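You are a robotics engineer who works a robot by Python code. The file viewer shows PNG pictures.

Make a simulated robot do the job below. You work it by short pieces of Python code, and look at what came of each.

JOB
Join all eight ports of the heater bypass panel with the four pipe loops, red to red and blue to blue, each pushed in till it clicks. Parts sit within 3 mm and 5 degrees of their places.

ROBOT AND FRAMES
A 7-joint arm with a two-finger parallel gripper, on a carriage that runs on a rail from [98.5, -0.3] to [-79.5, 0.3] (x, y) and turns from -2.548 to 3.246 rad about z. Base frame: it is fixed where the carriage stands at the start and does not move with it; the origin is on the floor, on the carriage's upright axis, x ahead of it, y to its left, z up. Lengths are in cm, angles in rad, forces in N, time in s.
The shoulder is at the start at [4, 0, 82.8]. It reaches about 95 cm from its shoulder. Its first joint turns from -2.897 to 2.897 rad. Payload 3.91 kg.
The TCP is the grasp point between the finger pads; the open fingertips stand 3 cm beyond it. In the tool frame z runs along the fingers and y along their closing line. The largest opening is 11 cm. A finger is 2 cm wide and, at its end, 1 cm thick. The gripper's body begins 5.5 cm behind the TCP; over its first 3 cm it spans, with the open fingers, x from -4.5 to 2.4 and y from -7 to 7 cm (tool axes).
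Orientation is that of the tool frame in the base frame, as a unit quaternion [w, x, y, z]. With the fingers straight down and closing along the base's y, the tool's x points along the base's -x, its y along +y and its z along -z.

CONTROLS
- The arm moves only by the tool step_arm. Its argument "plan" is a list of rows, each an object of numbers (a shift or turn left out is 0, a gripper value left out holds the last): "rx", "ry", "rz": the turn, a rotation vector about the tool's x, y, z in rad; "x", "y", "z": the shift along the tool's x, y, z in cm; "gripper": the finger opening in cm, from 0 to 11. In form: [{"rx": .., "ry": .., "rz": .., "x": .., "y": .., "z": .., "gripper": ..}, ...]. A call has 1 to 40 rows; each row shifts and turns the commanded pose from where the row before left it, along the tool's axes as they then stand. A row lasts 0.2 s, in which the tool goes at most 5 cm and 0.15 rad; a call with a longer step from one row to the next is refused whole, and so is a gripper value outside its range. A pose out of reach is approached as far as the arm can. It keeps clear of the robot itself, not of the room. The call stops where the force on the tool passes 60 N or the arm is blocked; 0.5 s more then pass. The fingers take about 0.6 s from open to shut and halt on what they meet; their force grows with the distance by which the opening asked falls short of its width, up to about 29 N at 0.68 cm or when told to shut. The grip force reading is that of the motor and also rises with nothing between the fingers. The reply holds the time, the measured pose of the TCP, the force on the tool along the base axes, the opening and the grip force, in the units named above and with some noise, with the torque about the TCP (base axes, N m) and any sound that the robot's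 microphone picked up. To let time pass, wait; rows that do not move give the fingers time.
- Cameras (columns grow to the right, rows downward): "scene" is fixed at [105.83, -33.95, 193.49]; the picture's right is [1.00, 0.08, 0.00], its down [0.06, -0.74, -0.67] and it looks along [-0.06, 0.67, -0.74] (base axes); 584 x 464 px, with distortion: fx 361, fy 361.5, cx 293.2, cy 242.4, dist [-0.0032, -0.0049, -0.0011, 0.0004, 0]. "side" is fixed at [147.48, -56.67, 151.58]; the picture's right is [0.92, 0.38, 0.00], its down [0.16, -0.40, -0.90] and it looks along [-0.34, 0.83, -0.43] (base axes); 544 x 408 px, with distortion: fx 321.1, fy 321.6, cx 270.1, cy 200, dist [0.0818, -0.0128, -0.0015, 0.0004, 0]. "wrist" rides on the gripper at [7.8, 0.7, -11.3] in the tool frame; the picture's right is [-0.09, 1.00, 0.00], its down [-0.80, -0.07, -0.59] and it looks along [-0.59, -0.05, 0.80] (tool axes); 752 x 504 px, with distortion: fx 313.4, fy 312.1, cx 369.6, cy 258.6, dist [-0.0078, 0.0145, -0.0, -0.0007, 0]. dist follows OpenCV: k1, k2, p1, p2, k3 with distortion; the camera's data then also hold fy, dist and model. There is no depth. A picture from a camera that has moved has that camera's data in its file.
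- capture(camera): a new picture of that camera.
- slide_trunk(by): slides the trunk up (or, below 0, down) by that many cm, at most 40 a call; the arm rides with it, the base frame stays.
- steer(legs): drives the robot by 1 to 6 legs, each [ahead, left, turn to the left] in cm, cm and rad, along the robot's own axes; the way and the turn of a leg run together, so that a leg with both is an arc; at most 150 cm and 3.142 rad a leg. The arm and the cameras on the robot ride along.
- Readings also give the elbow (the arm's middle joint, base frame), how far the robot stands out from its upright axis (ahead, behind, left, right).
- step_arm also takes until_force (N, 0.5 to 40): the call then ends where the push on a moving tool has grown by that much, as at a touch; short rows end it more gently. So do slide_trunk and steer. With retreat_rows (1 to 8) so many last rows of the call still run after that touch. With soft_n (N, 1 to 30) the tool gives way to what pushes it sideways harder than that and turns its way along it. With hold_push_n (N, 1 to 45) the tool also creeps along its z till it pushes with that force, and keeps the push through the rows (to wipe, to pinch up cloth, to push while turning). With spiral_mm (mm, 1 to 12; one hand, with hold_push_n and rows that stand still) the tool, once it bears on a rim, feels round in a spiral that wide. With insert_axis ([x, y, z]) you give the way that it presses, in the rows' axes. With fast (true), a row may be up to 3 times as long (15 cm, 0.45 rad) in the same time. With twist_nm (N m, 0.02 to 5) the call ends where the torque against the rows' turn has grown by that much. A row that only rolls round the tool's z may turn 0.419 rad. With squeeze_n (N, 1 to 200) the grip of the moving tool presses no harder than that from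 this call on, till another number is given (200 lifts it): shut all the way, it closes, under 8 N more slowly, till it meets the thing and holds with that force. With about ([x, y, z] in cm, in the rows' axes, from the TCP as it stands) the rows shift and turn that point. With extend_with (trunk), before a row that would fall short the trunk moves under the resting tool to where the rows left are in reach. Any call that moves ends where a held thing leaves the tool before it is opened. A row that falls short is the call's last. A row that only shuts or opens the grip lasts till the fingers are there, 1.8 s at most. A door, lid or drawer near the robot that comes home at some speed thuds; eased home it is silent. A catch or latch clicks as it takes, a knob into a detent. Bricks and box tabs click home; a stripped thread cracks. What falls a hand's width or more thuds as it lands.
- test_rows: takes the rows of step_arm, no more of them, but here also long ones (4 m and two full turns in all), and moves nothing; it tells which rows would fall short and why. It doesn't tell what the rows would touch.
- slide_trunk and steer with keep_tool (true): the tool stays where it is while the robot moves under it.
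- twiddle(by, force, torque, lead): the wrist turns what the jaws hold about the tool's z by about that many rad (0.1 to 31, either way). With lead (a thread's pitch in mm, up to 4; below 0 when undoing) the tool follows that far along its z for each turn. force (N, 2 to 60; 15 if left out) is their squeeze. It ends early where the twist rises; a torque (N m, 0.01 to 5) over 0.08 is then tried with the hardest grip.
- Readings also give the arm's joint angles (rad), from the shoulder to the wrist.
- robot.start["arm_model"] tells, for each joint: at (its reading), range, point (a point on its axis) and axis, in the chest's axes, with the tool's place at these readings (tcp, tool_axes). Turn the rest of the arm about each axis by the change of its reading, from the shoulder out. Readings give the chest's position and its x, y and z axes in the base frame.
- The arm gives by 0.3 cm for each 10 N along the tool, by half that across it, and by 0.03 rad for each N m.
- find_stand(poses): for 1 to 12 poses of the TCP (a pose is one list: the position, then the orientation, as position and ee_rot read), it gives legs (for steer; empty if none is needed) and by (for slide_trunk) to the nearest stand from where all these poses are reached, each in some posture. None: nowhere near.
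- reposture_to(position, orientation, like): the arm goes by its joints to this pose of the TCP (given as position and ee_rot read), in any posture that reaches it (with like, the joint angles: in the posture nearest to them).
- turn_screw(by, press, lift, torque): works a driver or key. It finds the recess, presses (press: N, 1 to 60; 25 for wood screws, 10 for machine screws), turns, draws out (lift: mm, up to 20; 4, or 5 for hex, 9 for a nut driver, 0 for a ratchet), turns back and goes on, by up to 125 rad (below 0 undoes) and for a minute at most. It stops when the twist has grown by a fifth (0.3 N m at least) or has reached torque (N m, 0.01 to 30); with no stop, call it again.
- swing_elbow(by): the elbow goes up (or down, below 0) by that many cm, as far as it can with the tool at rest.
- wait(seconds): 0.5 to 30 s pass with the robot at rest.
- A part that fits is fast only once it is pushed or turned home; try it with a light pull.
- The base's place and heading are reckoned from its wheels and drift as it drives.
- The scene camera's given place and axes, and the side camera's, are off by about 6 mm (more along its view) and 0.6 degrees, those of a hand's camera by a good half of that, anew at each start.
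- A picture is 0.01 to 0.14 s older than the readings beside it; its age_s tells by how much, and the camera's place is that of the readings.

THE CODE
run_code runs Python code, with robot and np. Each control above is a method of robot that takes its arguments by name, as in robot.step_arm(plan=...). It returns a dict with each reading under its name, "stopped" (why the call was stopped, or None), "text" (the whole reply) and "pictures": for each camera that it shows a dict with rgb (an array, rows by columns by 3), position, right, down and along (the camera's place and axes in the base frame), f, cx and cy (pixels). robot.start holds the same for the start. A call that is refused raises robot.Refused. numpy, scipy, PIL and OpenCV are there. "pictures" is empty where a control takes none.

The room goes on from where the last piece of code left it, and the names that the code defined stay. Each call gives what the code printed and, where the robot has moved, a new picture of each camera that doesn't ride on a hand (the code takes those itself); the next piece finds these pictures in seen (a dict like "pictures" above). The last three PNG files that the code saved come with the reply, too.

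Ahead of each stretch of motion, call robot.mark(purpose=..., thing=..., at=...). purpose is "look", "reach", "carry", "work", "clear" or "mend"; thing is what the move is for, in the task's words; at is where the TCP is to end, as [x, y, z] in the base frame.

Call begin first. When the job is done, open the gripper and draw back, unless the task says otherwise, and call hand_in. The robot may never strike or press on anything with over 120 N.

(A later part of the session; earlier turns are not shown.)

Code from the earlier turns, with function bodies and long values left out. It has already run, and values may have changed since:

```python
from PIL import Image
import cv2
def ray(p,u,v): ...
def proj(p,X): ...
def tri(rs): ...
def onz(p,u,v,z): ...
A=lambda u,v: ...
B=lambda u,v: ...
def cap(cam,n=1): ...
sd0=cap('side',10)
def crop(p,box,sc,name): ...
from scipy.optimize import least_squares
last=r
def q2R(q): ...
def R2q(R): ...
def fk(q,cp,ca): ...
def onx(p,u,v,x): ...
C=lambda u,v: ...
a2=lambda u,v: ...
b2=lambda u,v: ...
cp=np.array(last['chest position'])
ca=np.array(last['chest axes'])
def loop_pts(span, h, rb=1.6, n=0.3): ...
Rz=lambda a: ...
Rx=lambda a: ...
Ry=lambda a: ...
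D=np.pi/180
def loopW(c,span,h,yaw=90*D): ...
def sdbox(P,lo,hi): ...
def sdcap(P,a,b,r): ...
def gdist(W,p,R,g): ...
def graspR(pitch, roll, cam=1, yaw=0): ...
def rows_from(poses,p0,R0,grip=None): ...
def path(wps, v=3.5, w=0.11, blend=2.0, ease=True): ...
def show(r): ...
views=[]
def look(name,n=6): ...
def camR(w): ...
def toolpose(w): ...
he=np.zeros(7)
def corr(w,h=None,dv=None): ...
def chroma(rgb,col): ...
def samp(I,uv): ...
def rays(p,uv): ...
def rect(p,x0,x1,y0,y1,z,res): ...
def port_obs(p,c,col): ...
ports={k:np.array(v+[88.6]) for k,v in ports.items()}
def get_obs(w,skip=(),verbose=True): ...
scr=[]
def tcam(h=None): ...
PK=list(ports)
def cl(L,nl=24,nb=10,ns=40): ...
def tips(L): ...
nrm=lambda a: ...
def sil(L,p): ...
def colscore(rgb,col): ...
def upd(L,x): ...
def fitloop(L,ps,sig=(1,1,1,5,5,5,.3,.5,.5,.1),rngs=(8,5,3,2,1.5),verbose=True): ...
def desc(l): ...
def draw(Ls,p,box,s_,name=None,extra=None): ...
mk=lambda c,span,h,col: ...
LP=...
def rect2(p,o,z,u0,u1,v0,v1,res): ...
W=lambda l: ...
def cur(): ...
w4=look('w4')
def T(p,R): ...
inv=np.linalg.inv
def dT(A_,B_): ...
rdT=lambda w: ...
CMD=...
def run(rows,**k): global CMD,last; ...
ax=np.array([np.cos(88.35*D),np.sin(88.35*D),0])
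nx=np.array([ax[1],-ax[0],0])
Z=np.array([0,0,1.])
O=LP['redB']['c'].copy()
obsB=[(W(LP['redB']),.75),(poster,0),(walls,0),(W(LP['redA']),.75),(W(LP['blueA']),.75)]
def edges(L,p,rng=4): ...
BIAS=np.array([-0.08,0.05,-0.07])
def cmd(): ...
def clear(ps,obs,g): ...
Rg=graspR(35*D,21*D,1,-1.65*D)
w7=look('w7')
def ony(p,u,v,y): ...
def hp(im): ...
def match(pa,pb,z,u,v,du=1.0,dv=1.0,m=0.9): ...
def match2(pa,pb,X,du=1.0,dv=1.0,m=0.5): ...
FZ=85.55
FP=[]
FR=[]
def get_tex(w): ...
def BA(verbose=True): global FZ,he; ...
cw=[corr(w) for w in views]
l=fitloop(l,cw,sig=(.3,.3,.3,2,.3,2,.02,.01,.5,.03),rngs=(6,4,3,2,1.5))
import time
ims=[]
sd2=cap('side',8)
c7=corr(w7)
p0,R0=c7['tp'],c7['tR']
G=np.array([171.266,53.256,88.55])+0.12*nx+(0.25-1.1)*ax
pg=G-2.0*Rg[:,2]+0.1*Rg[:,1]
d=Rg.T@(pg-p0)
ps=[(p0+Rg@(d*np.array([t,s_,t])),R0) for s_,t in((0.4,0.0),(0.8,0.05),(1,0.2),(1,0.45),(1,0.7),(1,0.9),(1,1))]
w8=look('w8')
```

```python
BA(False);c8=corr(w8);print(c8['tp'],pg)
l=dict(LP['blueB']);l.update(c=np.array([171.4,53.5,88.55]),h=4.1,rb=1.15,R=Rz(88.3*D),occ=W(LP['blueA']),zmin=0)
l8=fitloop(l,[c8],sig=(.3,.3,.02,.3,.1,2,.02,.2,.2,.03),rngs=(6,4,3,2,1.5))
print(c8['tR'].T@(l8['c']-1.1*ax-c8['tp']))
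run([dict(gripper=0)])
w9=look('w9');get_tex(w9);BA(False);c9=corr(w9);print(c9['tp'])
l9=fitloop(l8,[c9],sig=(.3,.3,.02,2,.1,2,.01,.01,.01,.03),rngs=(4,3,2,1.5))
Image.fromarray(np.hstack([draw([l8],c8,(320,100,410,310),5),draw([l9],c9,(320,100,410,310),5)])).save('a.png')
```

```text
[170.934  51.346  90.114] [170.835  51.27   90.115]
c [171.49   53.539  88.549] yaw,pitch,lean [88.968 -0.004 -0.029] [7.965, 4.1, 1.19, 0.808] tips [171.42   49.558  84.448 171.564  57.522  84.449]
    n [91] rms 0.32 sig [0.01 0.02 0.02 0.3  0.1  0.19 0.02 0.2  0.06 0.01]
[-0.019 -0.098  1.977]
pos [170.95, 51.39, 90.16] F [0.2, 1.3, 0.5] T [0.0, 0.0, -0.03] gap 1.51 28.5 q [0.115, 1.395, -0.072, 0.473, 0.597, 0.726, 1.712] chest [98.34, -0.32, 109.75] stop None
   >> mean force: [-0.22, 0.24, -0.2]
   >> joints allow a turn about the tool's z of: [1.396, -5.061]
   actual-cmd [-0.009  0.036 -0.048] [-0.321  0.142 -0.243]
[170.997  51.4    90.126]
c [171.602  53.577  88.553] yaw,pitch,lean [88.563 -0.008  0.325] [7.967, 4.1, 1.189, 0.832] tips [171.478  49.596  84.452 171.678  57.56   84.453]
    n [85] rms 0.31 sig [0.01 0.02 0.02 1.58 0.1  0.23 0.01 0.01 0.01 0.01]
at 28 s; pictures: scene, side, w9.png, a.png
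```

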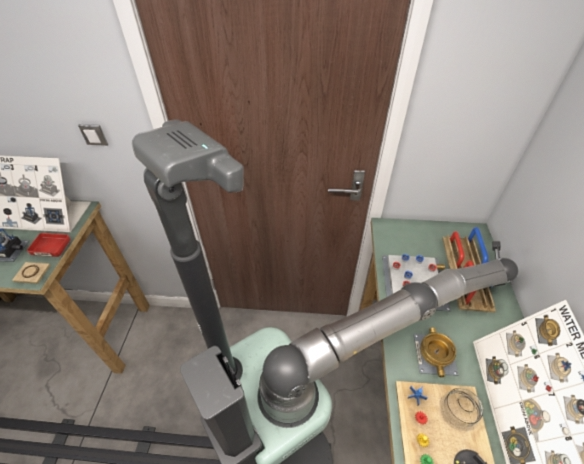

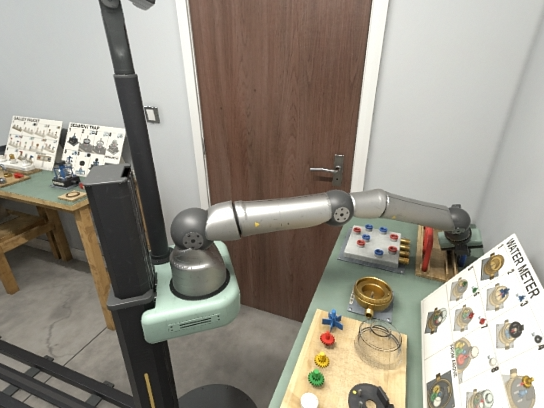

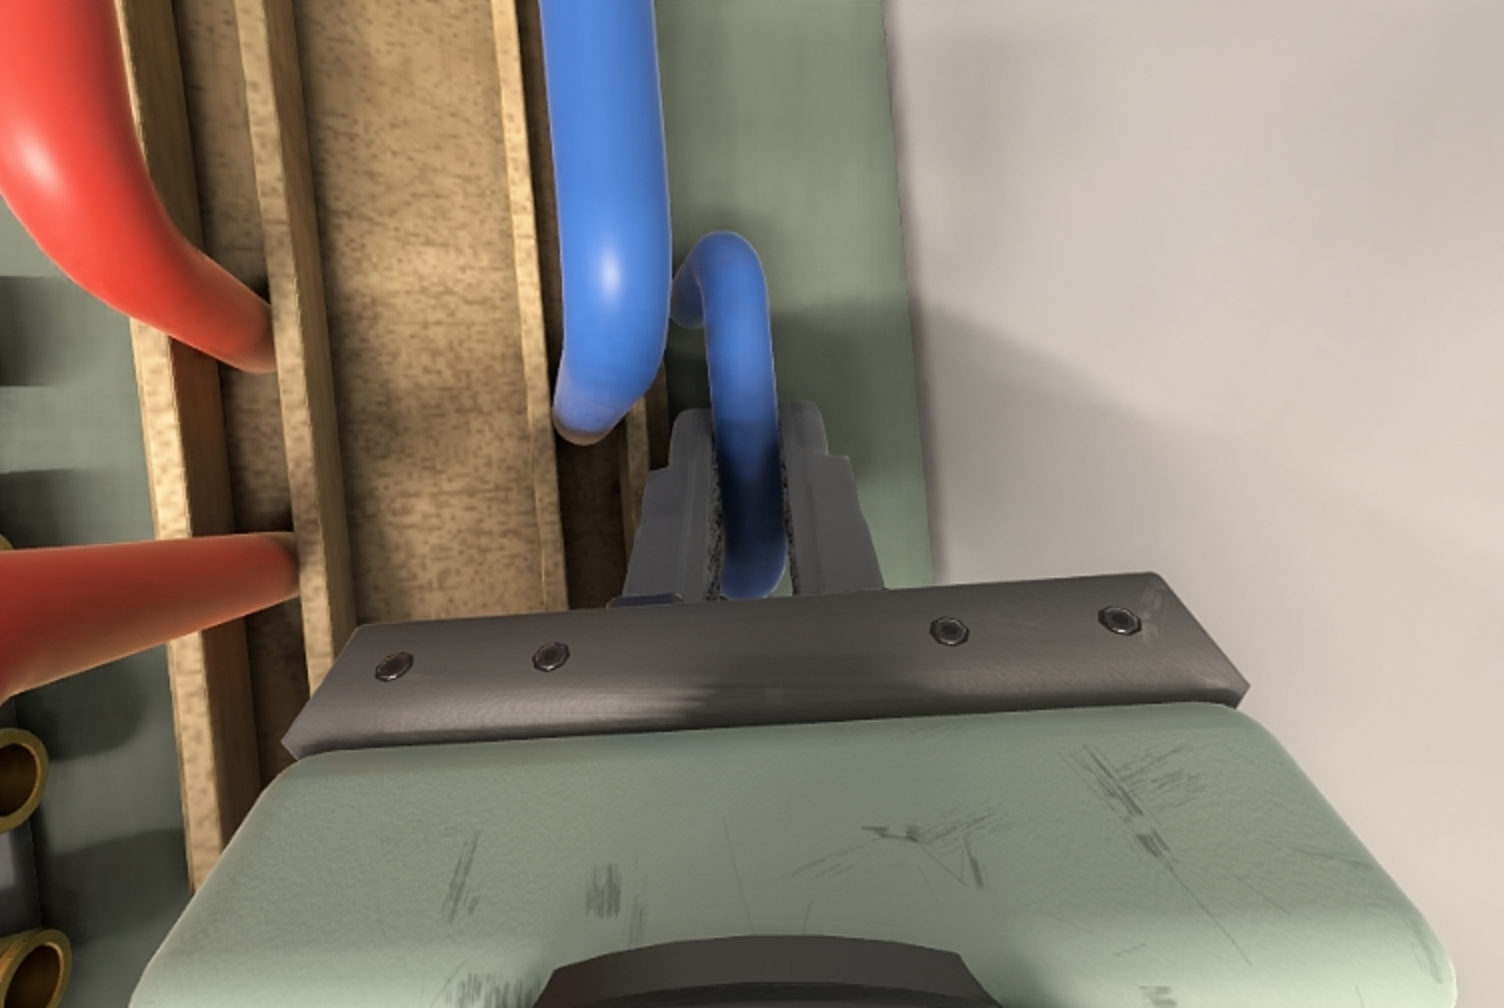

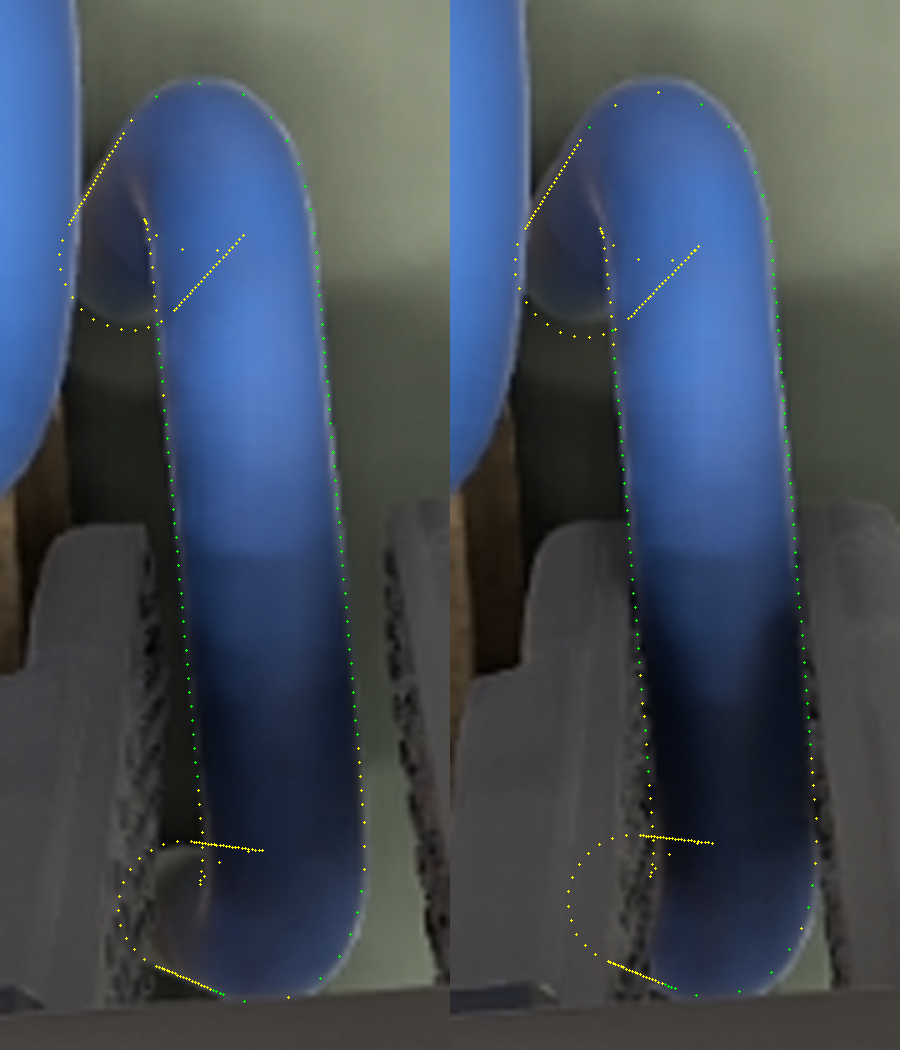

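```python
def inhand(l,c): return inv(T(c['tp'],c['tR']))@T(l['c'],l['R'])
def held(l,H,p,R):
    M=T(p,R)@H;o=dict(l);o.update(c=M[:3,3],R=M[:3,:3]);return o
def tool_for(c,Rl,H):
    M=T(c,Rl)@inv(H);return M[:3,3],M[:3,:3]
from scipy.spatial import cKDTree
def clearL(ps,l,H,obs):
    X=np.vstack([W(held(l,H,p,R)) for p,R in ps]);return np.array([cKDTree(o).query(X)[0].min()-rr-0.8 for o,rr in obs]).round(2)
def pair(a,b,z):
    d=ports[b]-ports[a];c=(ports[a]+ports[b])/2;c[2]=z;return c,Rz(np.arctan2(d[1],d[0]))
l9.update(occ=None,r=0.8,h=4.15);Lh=l9;H=inhand(l9,c9)
ph,Rh=tool_for(*pair('B3','B1',94.0),H)
p0,R0=cmd()
wps=[(p0,R0),(p0+[0.25,-0.1,2],R0),(p0+[0.3,-0.8,9.5],R0),(p0+[-2.5,-0.8,14.8],R0),(np.array([156.5,50.8,105.2]),Rh),(ph+[3,0,7.0],Rh),(ph+[0,0,2.5],Rh),(ph,Rh)]
fine=path(wps,v=0.4,w=0.02);c=clear(fine,obsB,1.5);c2=clearL(fine,Lh,H,obsB);print(c,c2,ph)
rows=rows_from(path(wps,v=3.2),p0,R0);t=robot.test_rows(plan=rows)['text'];print(len(rows),t)
assert min(c.min(),c2.min())>0.4 and 'every row' in t
robot.mark(purpose="carry",thing="short blue pipe loop",at=[float(x) for x in ph-[0,0,2.5]])
run(rows)
w10=look('w10');get_obs(w10)
```

```text
[ 1.55 10.33  0.72  6.73  0.75] [ 1.73 22.53  1.48  6.01  1.94] [140.545  51.24   95.571]
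17 every row is in reach
pos [140.41, 51.42, 95.64] F [0.3, -0.6, 0.3] T [0.0, 0.0, -0.01] gap 1.5 28.9 q [0.117, 0.668, 0.386, 1.876, 0.742, -0.061, 1.484] chest [98.34, -0.32, 109.75] stop None
   >> joints allow a turn about the tool's z of: [2.967, -6.283]
   actual-cmd [-0.279  0.076  0.035] [-0.137 -0.044 -0.124]
w10 R1 [289.202 221.042] [137.184  53.452  89.245] [-0.083  0.035  0.   ] 36 0.005 2.78
w10 B2 [415.924 161.369] [146.193  57.216  89.245] [-0.077 -0.012  0.   ] 21 0.016 2.78
w10 R2 [468.34 213.04] [150.245  53.407  89.245] [-0.036 -0.007  0.   ] 24 0.021 2.78
at 32 s; pictures: scene, side, w10.png
```

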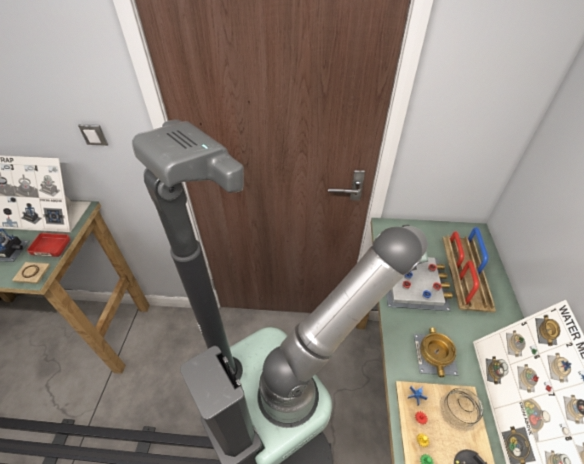

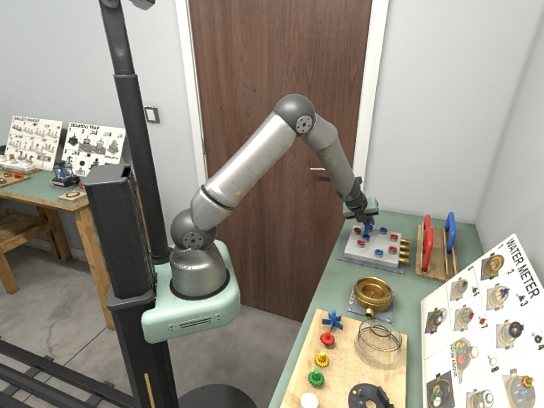

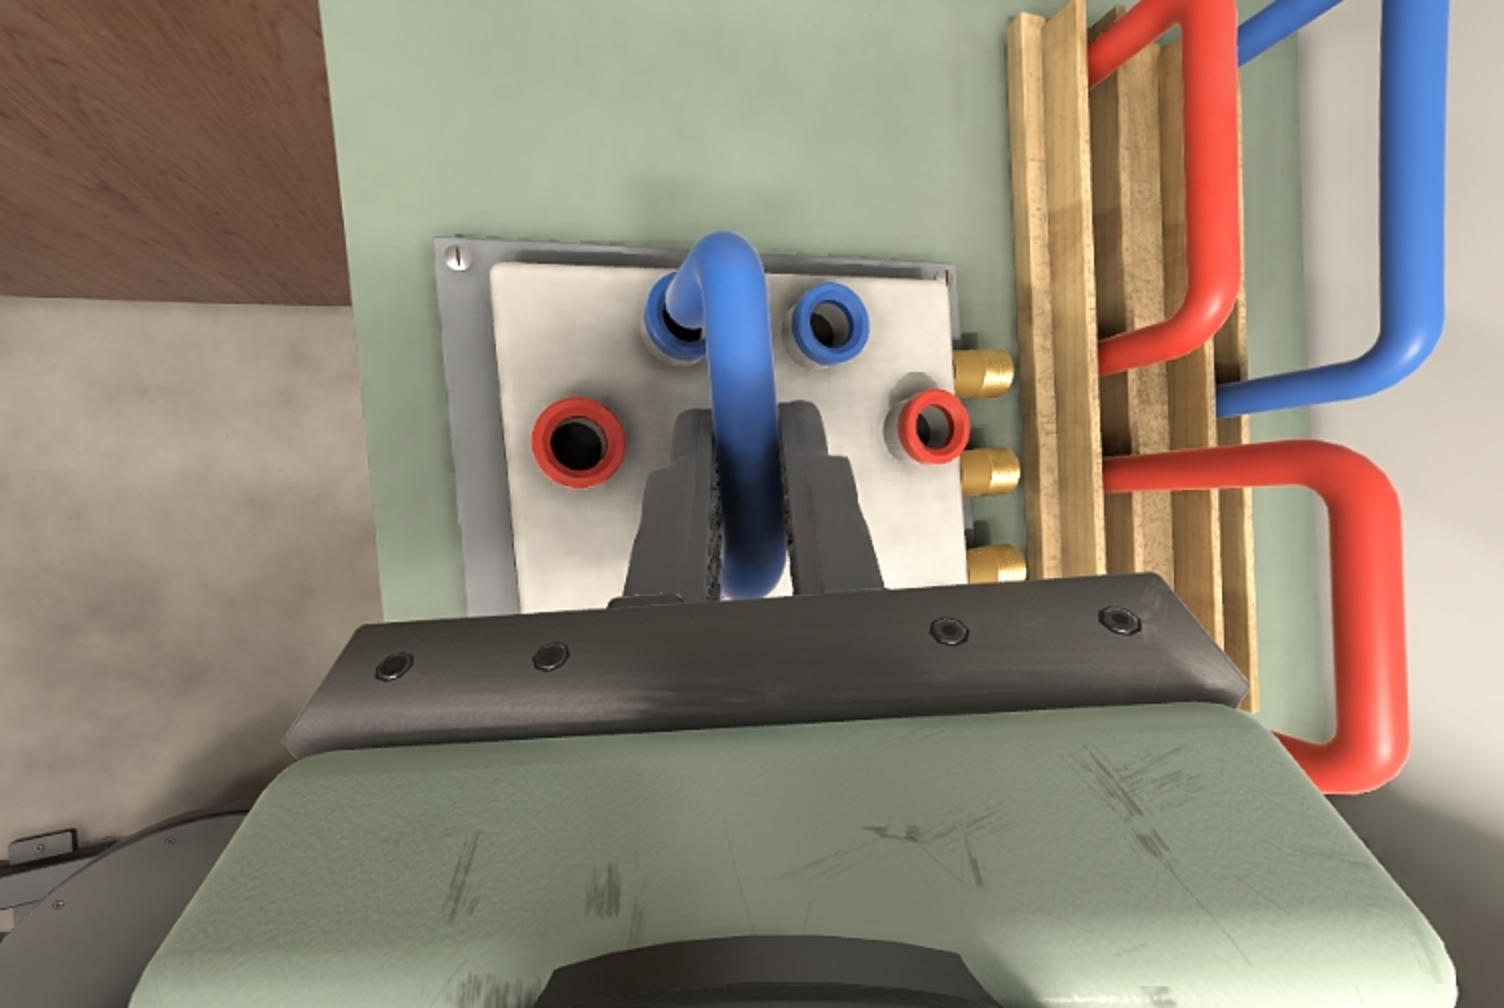

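```python
BA()
cw=[corr(w) for w in views];c9=corr(w9);c10=corr(w10)
dz=FZ-85.64
l=dict(LP['blueB']);l['occ']=np.vstack([W(LP['blueA']),W(LP['redB'])+7.16*nx])+dz*Z;l.update(c=np.array([171.2,53.25,88.55+dz]),rb=1.2,h=4.2,R=Rz(88.3*D),r=0.8)
l=fitloop(l,cw[:6],sig=(.3,.3,.3,.2,.1,2,.02,.01,.2,.01),rngs=(4,3,2,1.5));zb=l['c'][2]
H0=inhand(dict(l9,c=np.array([171.5,53.5,zb])),c9)
l=held(Lh,H0,c10['tp'],c10['tR']);l.update(h=4.0)
l10=fitloop(l,[c10],sig=(.3,.3,.02,1,.1,1,.01,.01,.1,.01),rngs=(4,3,2,1.5))
def circ(c,r,n=60):
    a=np.arange(n)*2*np.pi/n;return np.array(c)+r*np.c_[np.cos(a),np.sin(a),0*a]
ex=np.vstack([circ(ports[k]+0.2*Z,r_) for k in ports for r_ in(0.9,1.38)])
draw([l10],c10,(260,105,440,305),6,'a.png',extra=ex)
crop(w10,(310,105,440,195),11,'b.png')
print(tips(l10)-[ports['B3'],ports['B1']])
```

```text
he [ 0.371 -0.279 -0.359 -0.285 -0.206 -0.158 -0.115] 
sig [0.092 0.011 0.126 0.051 0.082 0.06  0.173 0.132 0.052 0.064] cost 16.528600868432243 146 FZ 86.04107938799565
w1 [-0.001 -0.006 -0.002 -0.023  0.004  0.004] 8 0 0.2
w2 [ 0.001 -0.011  0.048  0.017 -0.01  -0.027] 7 0 0.22
w3 [-0.029  0.014 -0.007  0.004 -0.001 -0.035] 3 10 0.36
w4 [ 0.037  0.024  0.019 -0.002 -0.01   0.008] 3 10 0.12
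w5 [ 0.002  0.001 -0.003  0.007  0.003 -0.007] 6 4 0.18
w6 [ 0.019  0.011 -0.033 -0.    -0.034  0.063] 3 7 0.14
w7 [-0.061 -0.04  -0.038 -0.028  0.005 -0.01 ] 0 10 0.04
w8 [ 0.003  0.019  0.017  0.006  0.005 -0.013] 0 8 0.03
w9 [ 0.008  0.017  0.014  0.006  0.003 -0.012] 0 8 0.02
w10 [ 0.017 -0.073 -0.014 -0.052 -0.006  0.034] 3 0 0.18
B3 B1 [141.099  53.431  89.246] span 7.986 yaw 90.03
R2 R1 [143.762  53.439  89.246] span 13.037 yaw 179.77
B4 B2 [146.26   49.232  89.246] span 15.989 yaw 89.97
R4 R3 [145.112  44.936  89.246] span 10.507 yaw 179.88
c [171.232  53.261  88.91 ] yaw,pitch,lean [87.82   0.027 -0.004] [7.954, 4.2, 1.16, 0.797] tips [171.081  49.285  84.712 171.384  57.233  84.708]
    n [76, 49, 94, 84, 57, 49] rms 0.28 sig [0.01 0.01 0.03 0.2  0.1  0.17 0.02 0.01 0.06 0.  ]
c [140.856  53.501  94.44 ] yaw,pitch,lean [89.581  0.102 -0.147] [7.966, 4.0, 1.239, 0.794] tips [140.837  49.511  90.447 140.895  57.477  90.433]
    n [76] rms 0.32 sig [0.01 0.03 0.02 0.71 0.1  0.25 0.01 0.01 0.07 0.01]
[[-0.264  0.072  1.202]
 [-0.201  0.053  1.187]]
at 32 s; pictures: a.png, b.png
```

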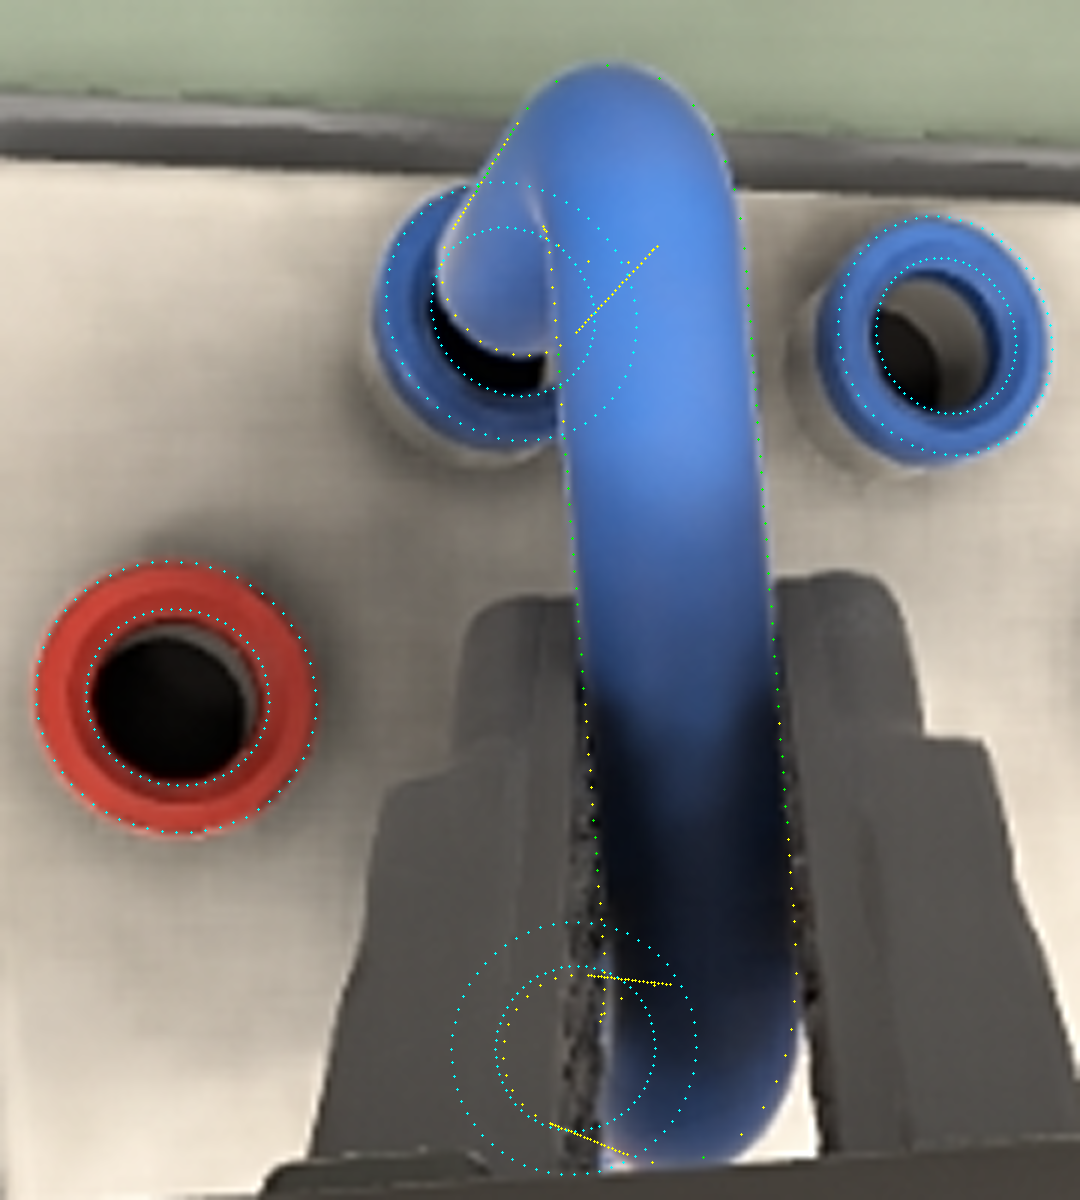

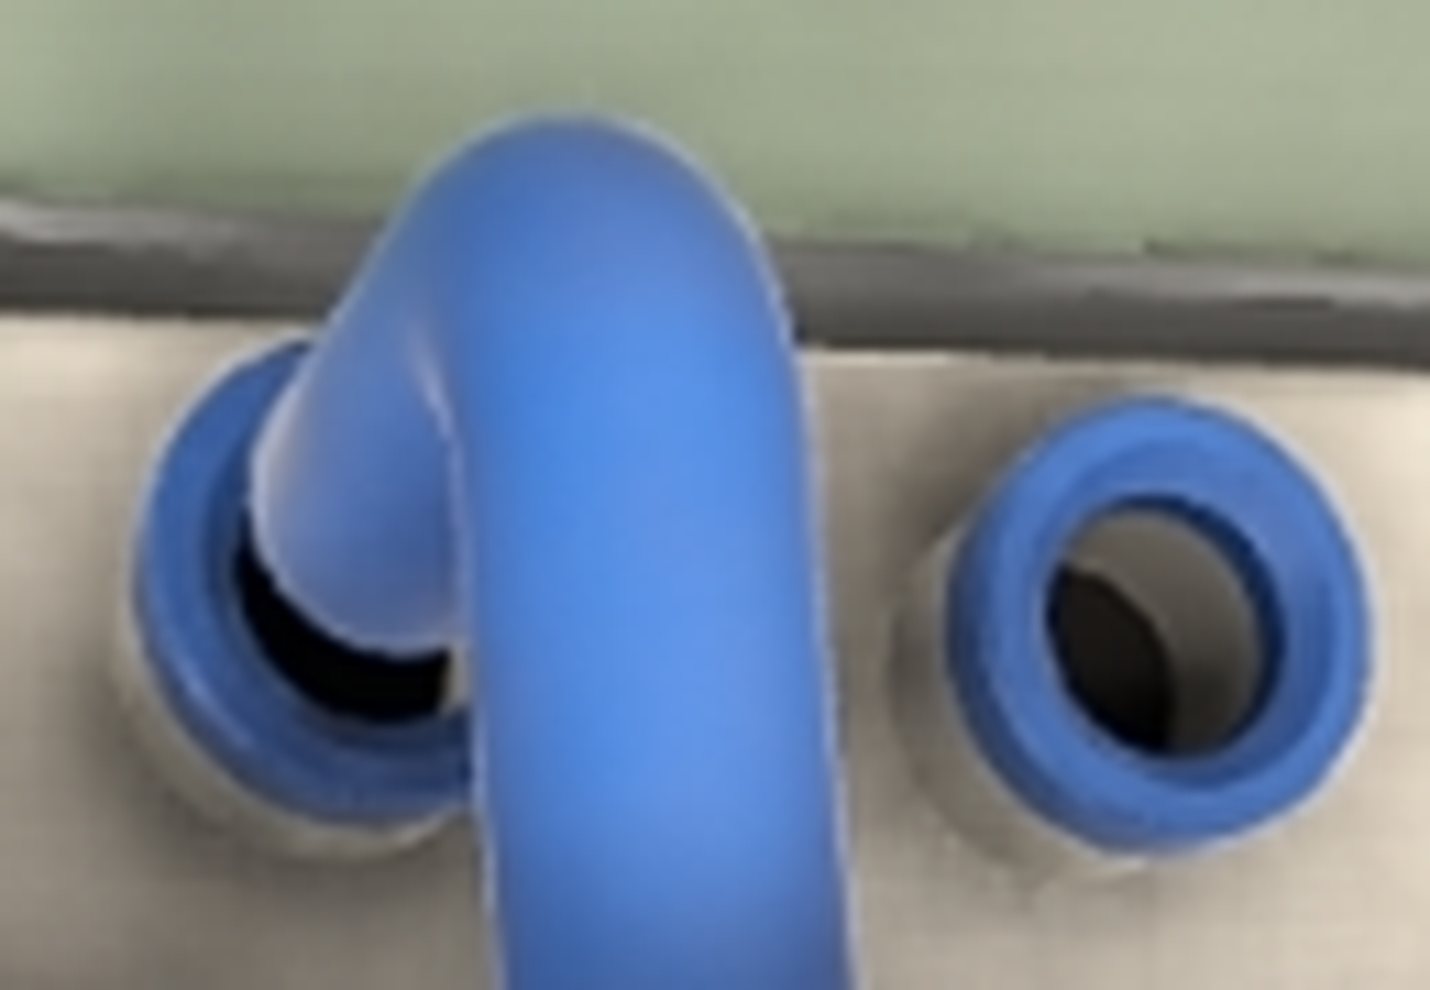

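```python
Lh=l10;H=inhand(l10,c10);p0,R0=c10['tp'],c10['tR']
zs=[94.25,93.9,93.55,93.25,92.95,92.65,92.35,92.05,91.8,91.55]
ps=[tool_for(*pair('B3','B1',z),H) for z in zs]
robot.mark(purpose="work",thing="short blue pipe loop",at=[float(x) for x in ps[-1][0]])
run(rows_from(ps,p0,R0),until_force=6)
def reg(w):
    get_obs(w,verbose=False)
    pf,Rf,_=fk(w['rd']['joint angles'],np.array([cp[0],cp[1],w['rd']['chest position'][2]]),ca);t=T(*toolpose(w))
    a=np.concatenate(dT(rdT(w),t));b=np.concatenate(dT(T(pf,Rf),t));b[3:]=a[3:]/2;mu=(a+b)/3
    ks=[k for k in w['obs'] if k not in used];w['obs']={k:w['obs'][k] for k in ks}
    def res(d):
        r=[(d-mu)/np.array([.07,.07,.07,.1,.1,.1])]
        if ks:r.append(((proj(corr(w,he,d),np.array([ports[k] for k in ks]))-np.array([w['obs'][k] for k in ks]))/0.2).ravel())
        return np.concatenate(r)
    f=least_squares(res,mu,loss='soft_l1',f_scale=2);w['dv']=f.x;print('reg',ks,f.x-mu,'res',np.abs(f.fun[6:]*.2).max() if ks else None);return corr(w)
used={'B1','B3'}
w11=look('w11');c=reg(w11);desc(held(Lh,H,c['tp'],c['tR']))
```

```text
pos [140.73, 51.27, 94.16] F [-2.7, 2.7, -0.1] T [0.1, 0.12, -0.04] gap 1.5 29.1 q [0.169, 0.716, 0.442, 1.871, 0.712, -0.089, 1.47] chest [98.33, -0.3, 109.75] stop stopped in row 7: the force on the tool changed by as much as was asked; the commanded pose now lies on the row's line, as far along as the tool got
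   >> joints allow a turn about the tool's z of: [2.967, -6.283]
   >> stopped in row 7: the force on the tool changed by as much as was asked; the commanded pose now lies on the row's line, as far along as the tool got
   actual-cmd [-0.159  0.215  1.323] [0.118 0.152 0.074]
reg ['R1', 'B2', 'R2'] [-0.012 -0.061  0.022 -0.01  -0.001 -0.088] res 0.06963275012444115
c [141.122  53.456  92.92 ] yaw,pitch,lean [90.151 -0.221  0.176] [7.966, 4.0, 1.239, 0.794] tips [141.12   49.489  88.905 141.099  57.455  88.936]
at 34 s; pictures: scene, side, w11.png
```

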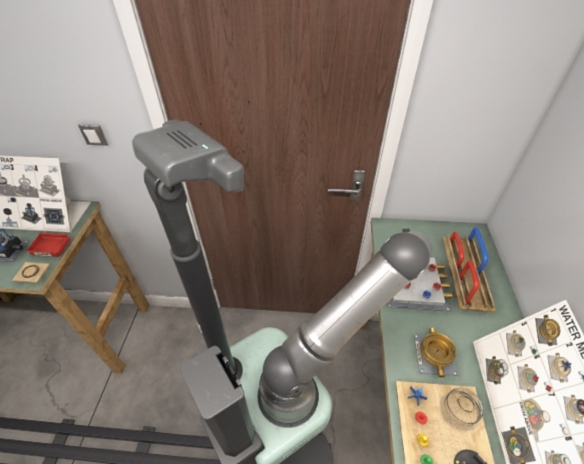

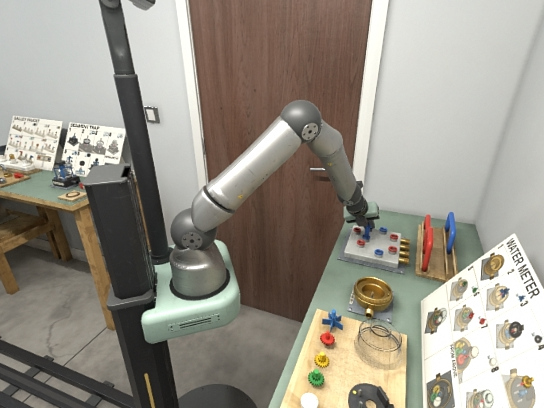

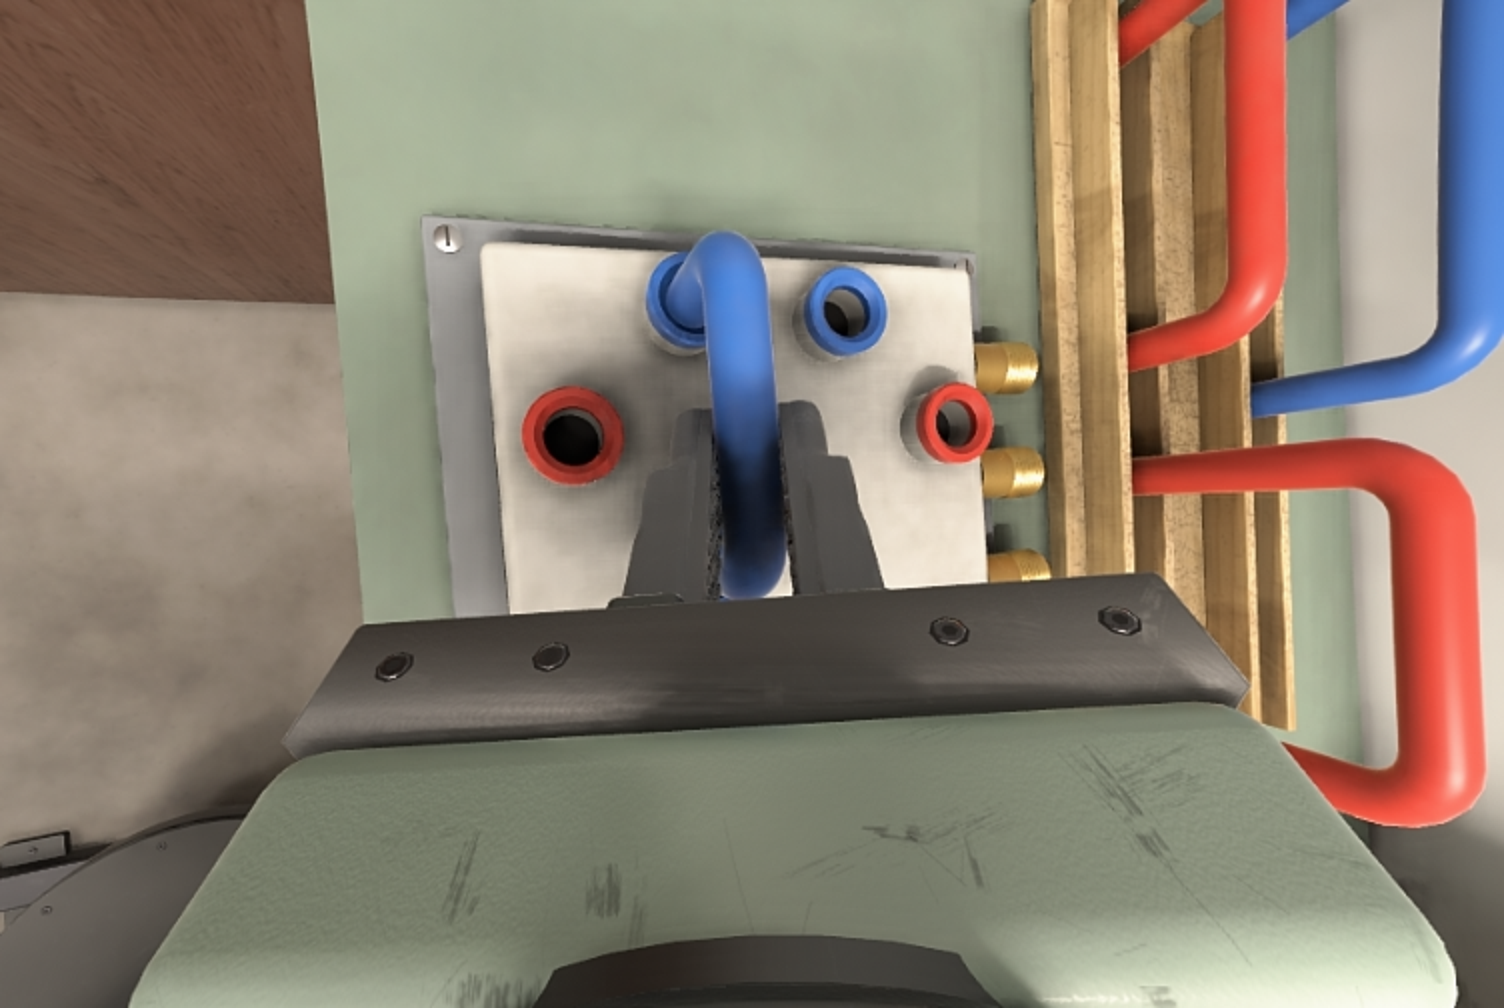

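```python
def resync():
    global CMD
    p,R=cur();p=(p+np.array(last['position']))/2;CMD=T(p-BIAS,R)
resync()
def shift_rows(ds):
    R=CMD[:3,:3];return [dict(zip('xyz',map(float,R.T@np.array(d,float)))) for d in ds]
run(shift_rows([[-0.04,0.04,-0.15]]+[[0.004,0.01,-0.2]]*8),until_force=25)
w12=look('w12');c=reg(w12);desc(held(Lh,H,c['tp'],c['tR']))
```

```text
pos [140.73, 51.32, 92.95] F [-2.0, -0.4, 8.1] T [-0.15, 0.03, 0.01] gap 1.5 29.4 q [0.18, 0.749, 0.459, 1.868, 0.696, -0.12, 1.463] chest [98.34, -0.36, 109.83] stop None
   >> joints allow a turn about the tool's z of: [2.967, -6.283]
   >> heard: snap
   actual-cmd [-0.198 -0.056  0.45 ] [-0.288 -0.331  0.087]
reg ['R1', 'B2', 'R2'] [-0.046 -0.005  0.007 -0.     0.006 -0.042] res 0.04556476540827248
c [141.073  53.527  91.688] yaw,pitch,lean [90.255 -0.003 -0.161] [7.966, 4.0, 1.239, 0.794] tips [141.102  49.544  87.688 141.067  57.51   87.688]
at 36 s; pictures: scene, side, w12.png
```

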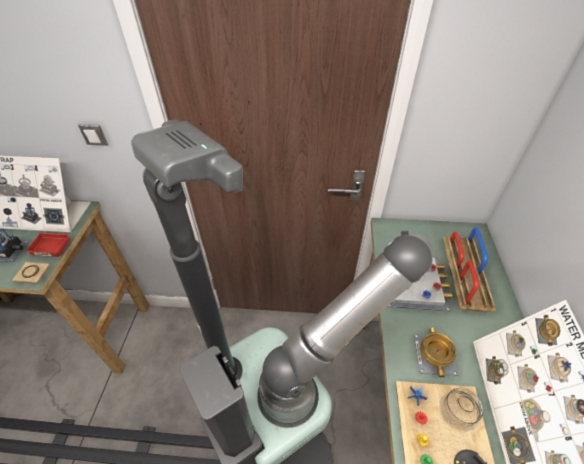

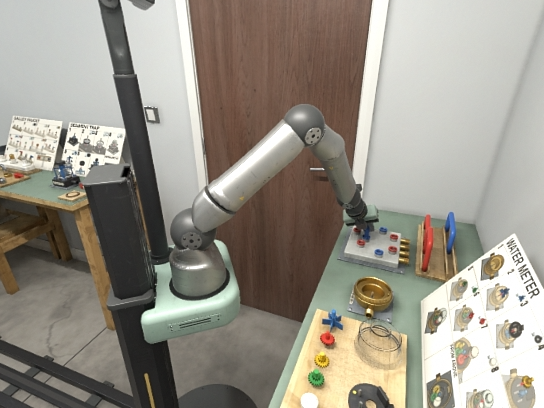

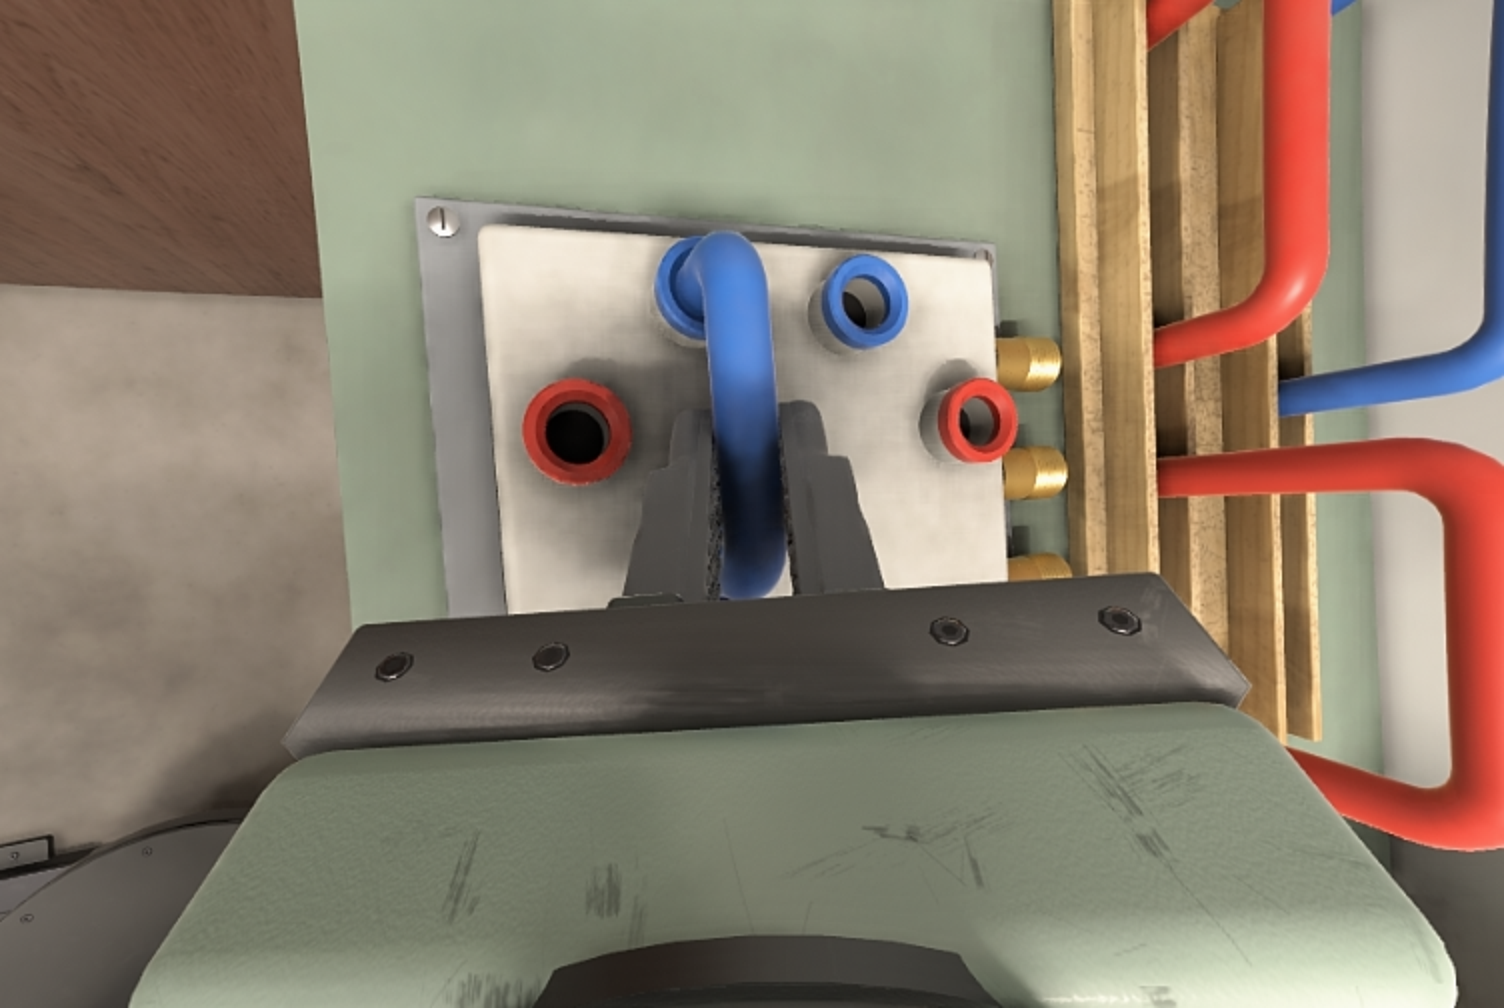

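```python
robot.mark(purpose="work",thing="short blue pipe loop (light pull)",at=[float(x) for x in CMD[:3,3]+0.9*Z])
run(shift_rows([[-0.04,-0.04,0.45],[-0.04,-0.04,0.45],[0,0,0],[0,0,0],[0,0,0]]))
w13=look('w13');c=reg(w13);desc(held(Lh,H,c['tp'],c['tR']))
import os;os.remove('w13.png')
```

```text
pos [140.63, 51.4, 93.46] F [-0.4, 3.2, 0.6] T [0.1, 0.03, -0.09] gap 1.5 29.0 q [0.187, 0.733, 0.464, 1.874, 0.7, -0.113, 1.466] chest [98.41, -0.32, 109.74] stop None
   >> mean force: [-0.66, 3.04, -0.59]
   >> joints allow a turn about the tool's z of: [2.967, -6.283]
   >> heard: pop
   actual-cmd [-0.113 -0.094  0.209] [ 0.02  -0.178 -0.15 ]
reg ['R1', 'B2', 'R2'] [-0.013 -0.045 -0.003  0.001  0.011 -0.034] res 0.08908721052668511
c [141.081  53.444  92.3  ] yaw,pitch,lean [90.101 -0.285 -0.012] [7.966, 4.0, 1.239, 0.794] tips [141.088  49.481  88.28  141.074  57.447  88.319]
at 37 s; pictures: scene, side
```

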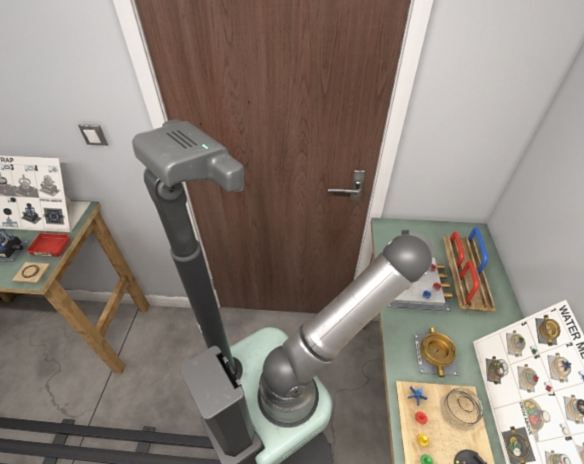

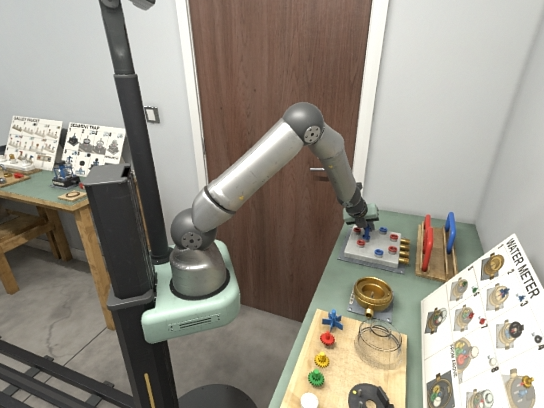

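```python
robot.mark(purpose="work",thing="short blue pipe loop (lift clear and press home again)",at=[140.7,51.35,92.9])
run(shift_rows([[-0.01,0.06,0.5],[0,0,0.9],[0,0,1.0],[0,0,0.6]]))
w14=look('w14');c=reg(w14);l=held(Lh,H,c['tp'],c['tR']);desc(l)
l=fitloop(l,[c],sig=(.3,.3,.02,1,.1,1,.01,.01,.01,.01),rngs=(4,3,2,1.5))
print(tips(l)-[ports['B3'],ports['B1']]);os.remove('w14.png')
Image.fromarray(np.hstack([draw([l10],c10,(310,105,420,305),5),draw([held(Lh,H,c['tp'],c['tR'])],c,(310,105,420,305),5)])).save('a.png')
```

```text
pos [140.67, 51.21, 96.45] F [0.1, 0.4, 0.1] T [0.04, 0.0, -0.04] gap 1.5 29.3 q [0.117, 0.653, 0.375, 1.869, 0.752, -0.03, 1.473] chest [98.4, -0.34, 109.73] stop None
   >> joints allow a turn about the tool's z of: [2.967, -6.283]
   actual-cmd [-0.076 -0.124  0.198] [ 0.032 -0.164 -0.056]
reg ['R1', 'B2', 'R2'] [-0.028 -0.005  0.086  0.02  -0.004 -0.075] res 0.19539920733762983
c [141.064  53.472  95.369] yaw,pitch,lean [90.132 -0.306  0.055] [7.966, 4.0, 1.239, 0.794] tips [141.07   49.511  91.348 141.051  57.477  91.39 ]
c [141.081  53.481  95.369] yaw,pitch,lean [89.599 -0.308 -0.627] [7.966, 4.0, 1.239, 0.79] tips [141.097  49.519  91.348 141.153  57.485  91.391]
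    n [83] rms 0.29 sig [0.01 0.02 0.02 0.47 0.1  0.22 0.01 0.01 0.01 0.01]
[[-0.004  0.08   2.102]
 [ 0.057  0.061  2.145]]
at 38 s; pictures: scene, side, a.png
```

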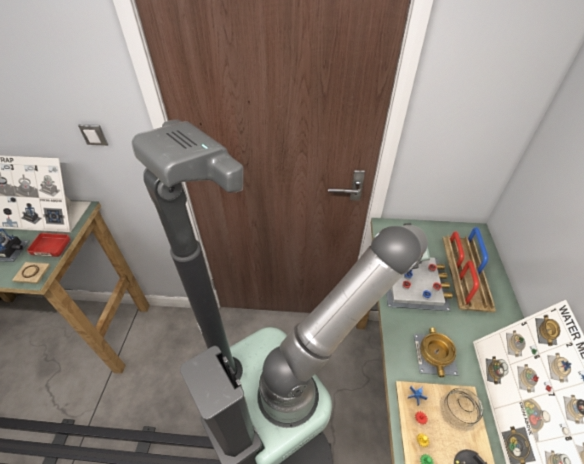

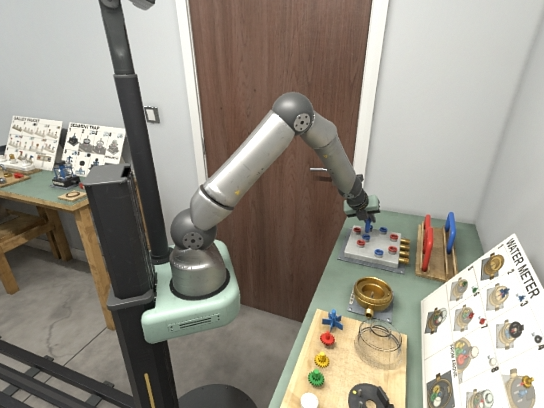

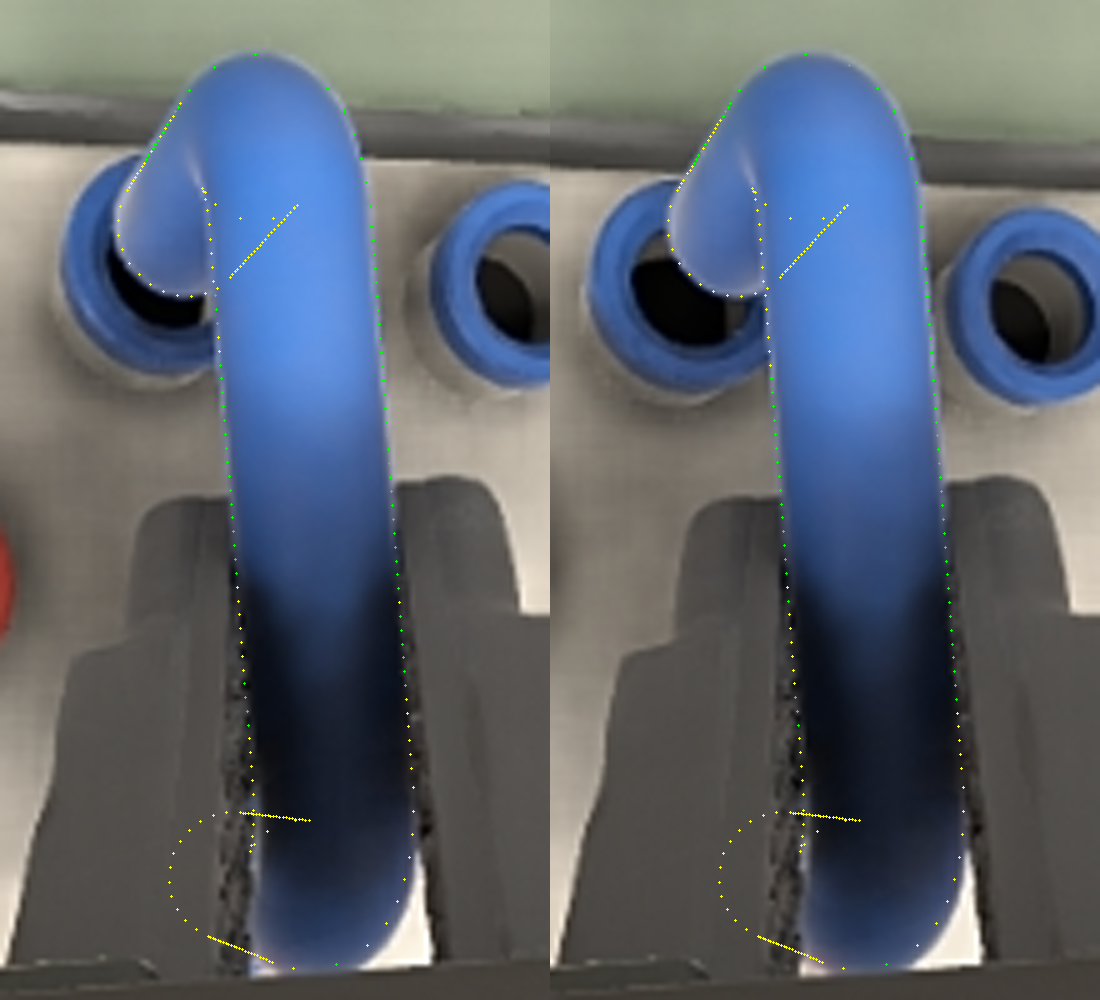

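```python
run(shift_rows([[0,0,-0.5]]*4+[[0,0,-0.4]]*3+[[0,0.01,-0.3]]*2+[[0,0.02,-0.27]]*2+[[0,0,0]]*3),until_force=28)
def peek(name,keep=False):
    w=look(name);c=reg(w);l=held(Lh,H,c['tp'],c['tR']);desc(l)
    if not keep:os.remove(name+'.png')
    return c,l
c,l=peek('w15')
```

```text
pos [140.74, 51.45, 92.92] F [-4.4, 0.4, 20.6] T [-0.17, 0.05, 0.04] gap 1.5 29.1 q [0.192, 0.754, 0.476, 1.869, 0.698, -0.133, 1.454] chest [98.18, -0.54, 109.72] stop None
   >> mean force: [-3.76, 0.15, 19.93]
   >> joints allow a turn about the tool's z of: [2.967, -6.283]
   >> heard: snap
   actual-cmd [-0.031 -0.177  0.896] [ 0.058 -0.535 -0.176]
reg ['R1', 'B2', 'R2'] [-0.1   -0.058  0.033  0.003  0.    -0.01 ] res 0.06151024609576439
c [141.066  53.528  91.699] yaw,pitch,lean [90.09  -0.31  -0.278] [7.966, 4.0, 1.239, 0.794] tips [141.091  49.566  87.677 141.079  57.532  87.72 ]
at 41 s; pictures: scene, side
```

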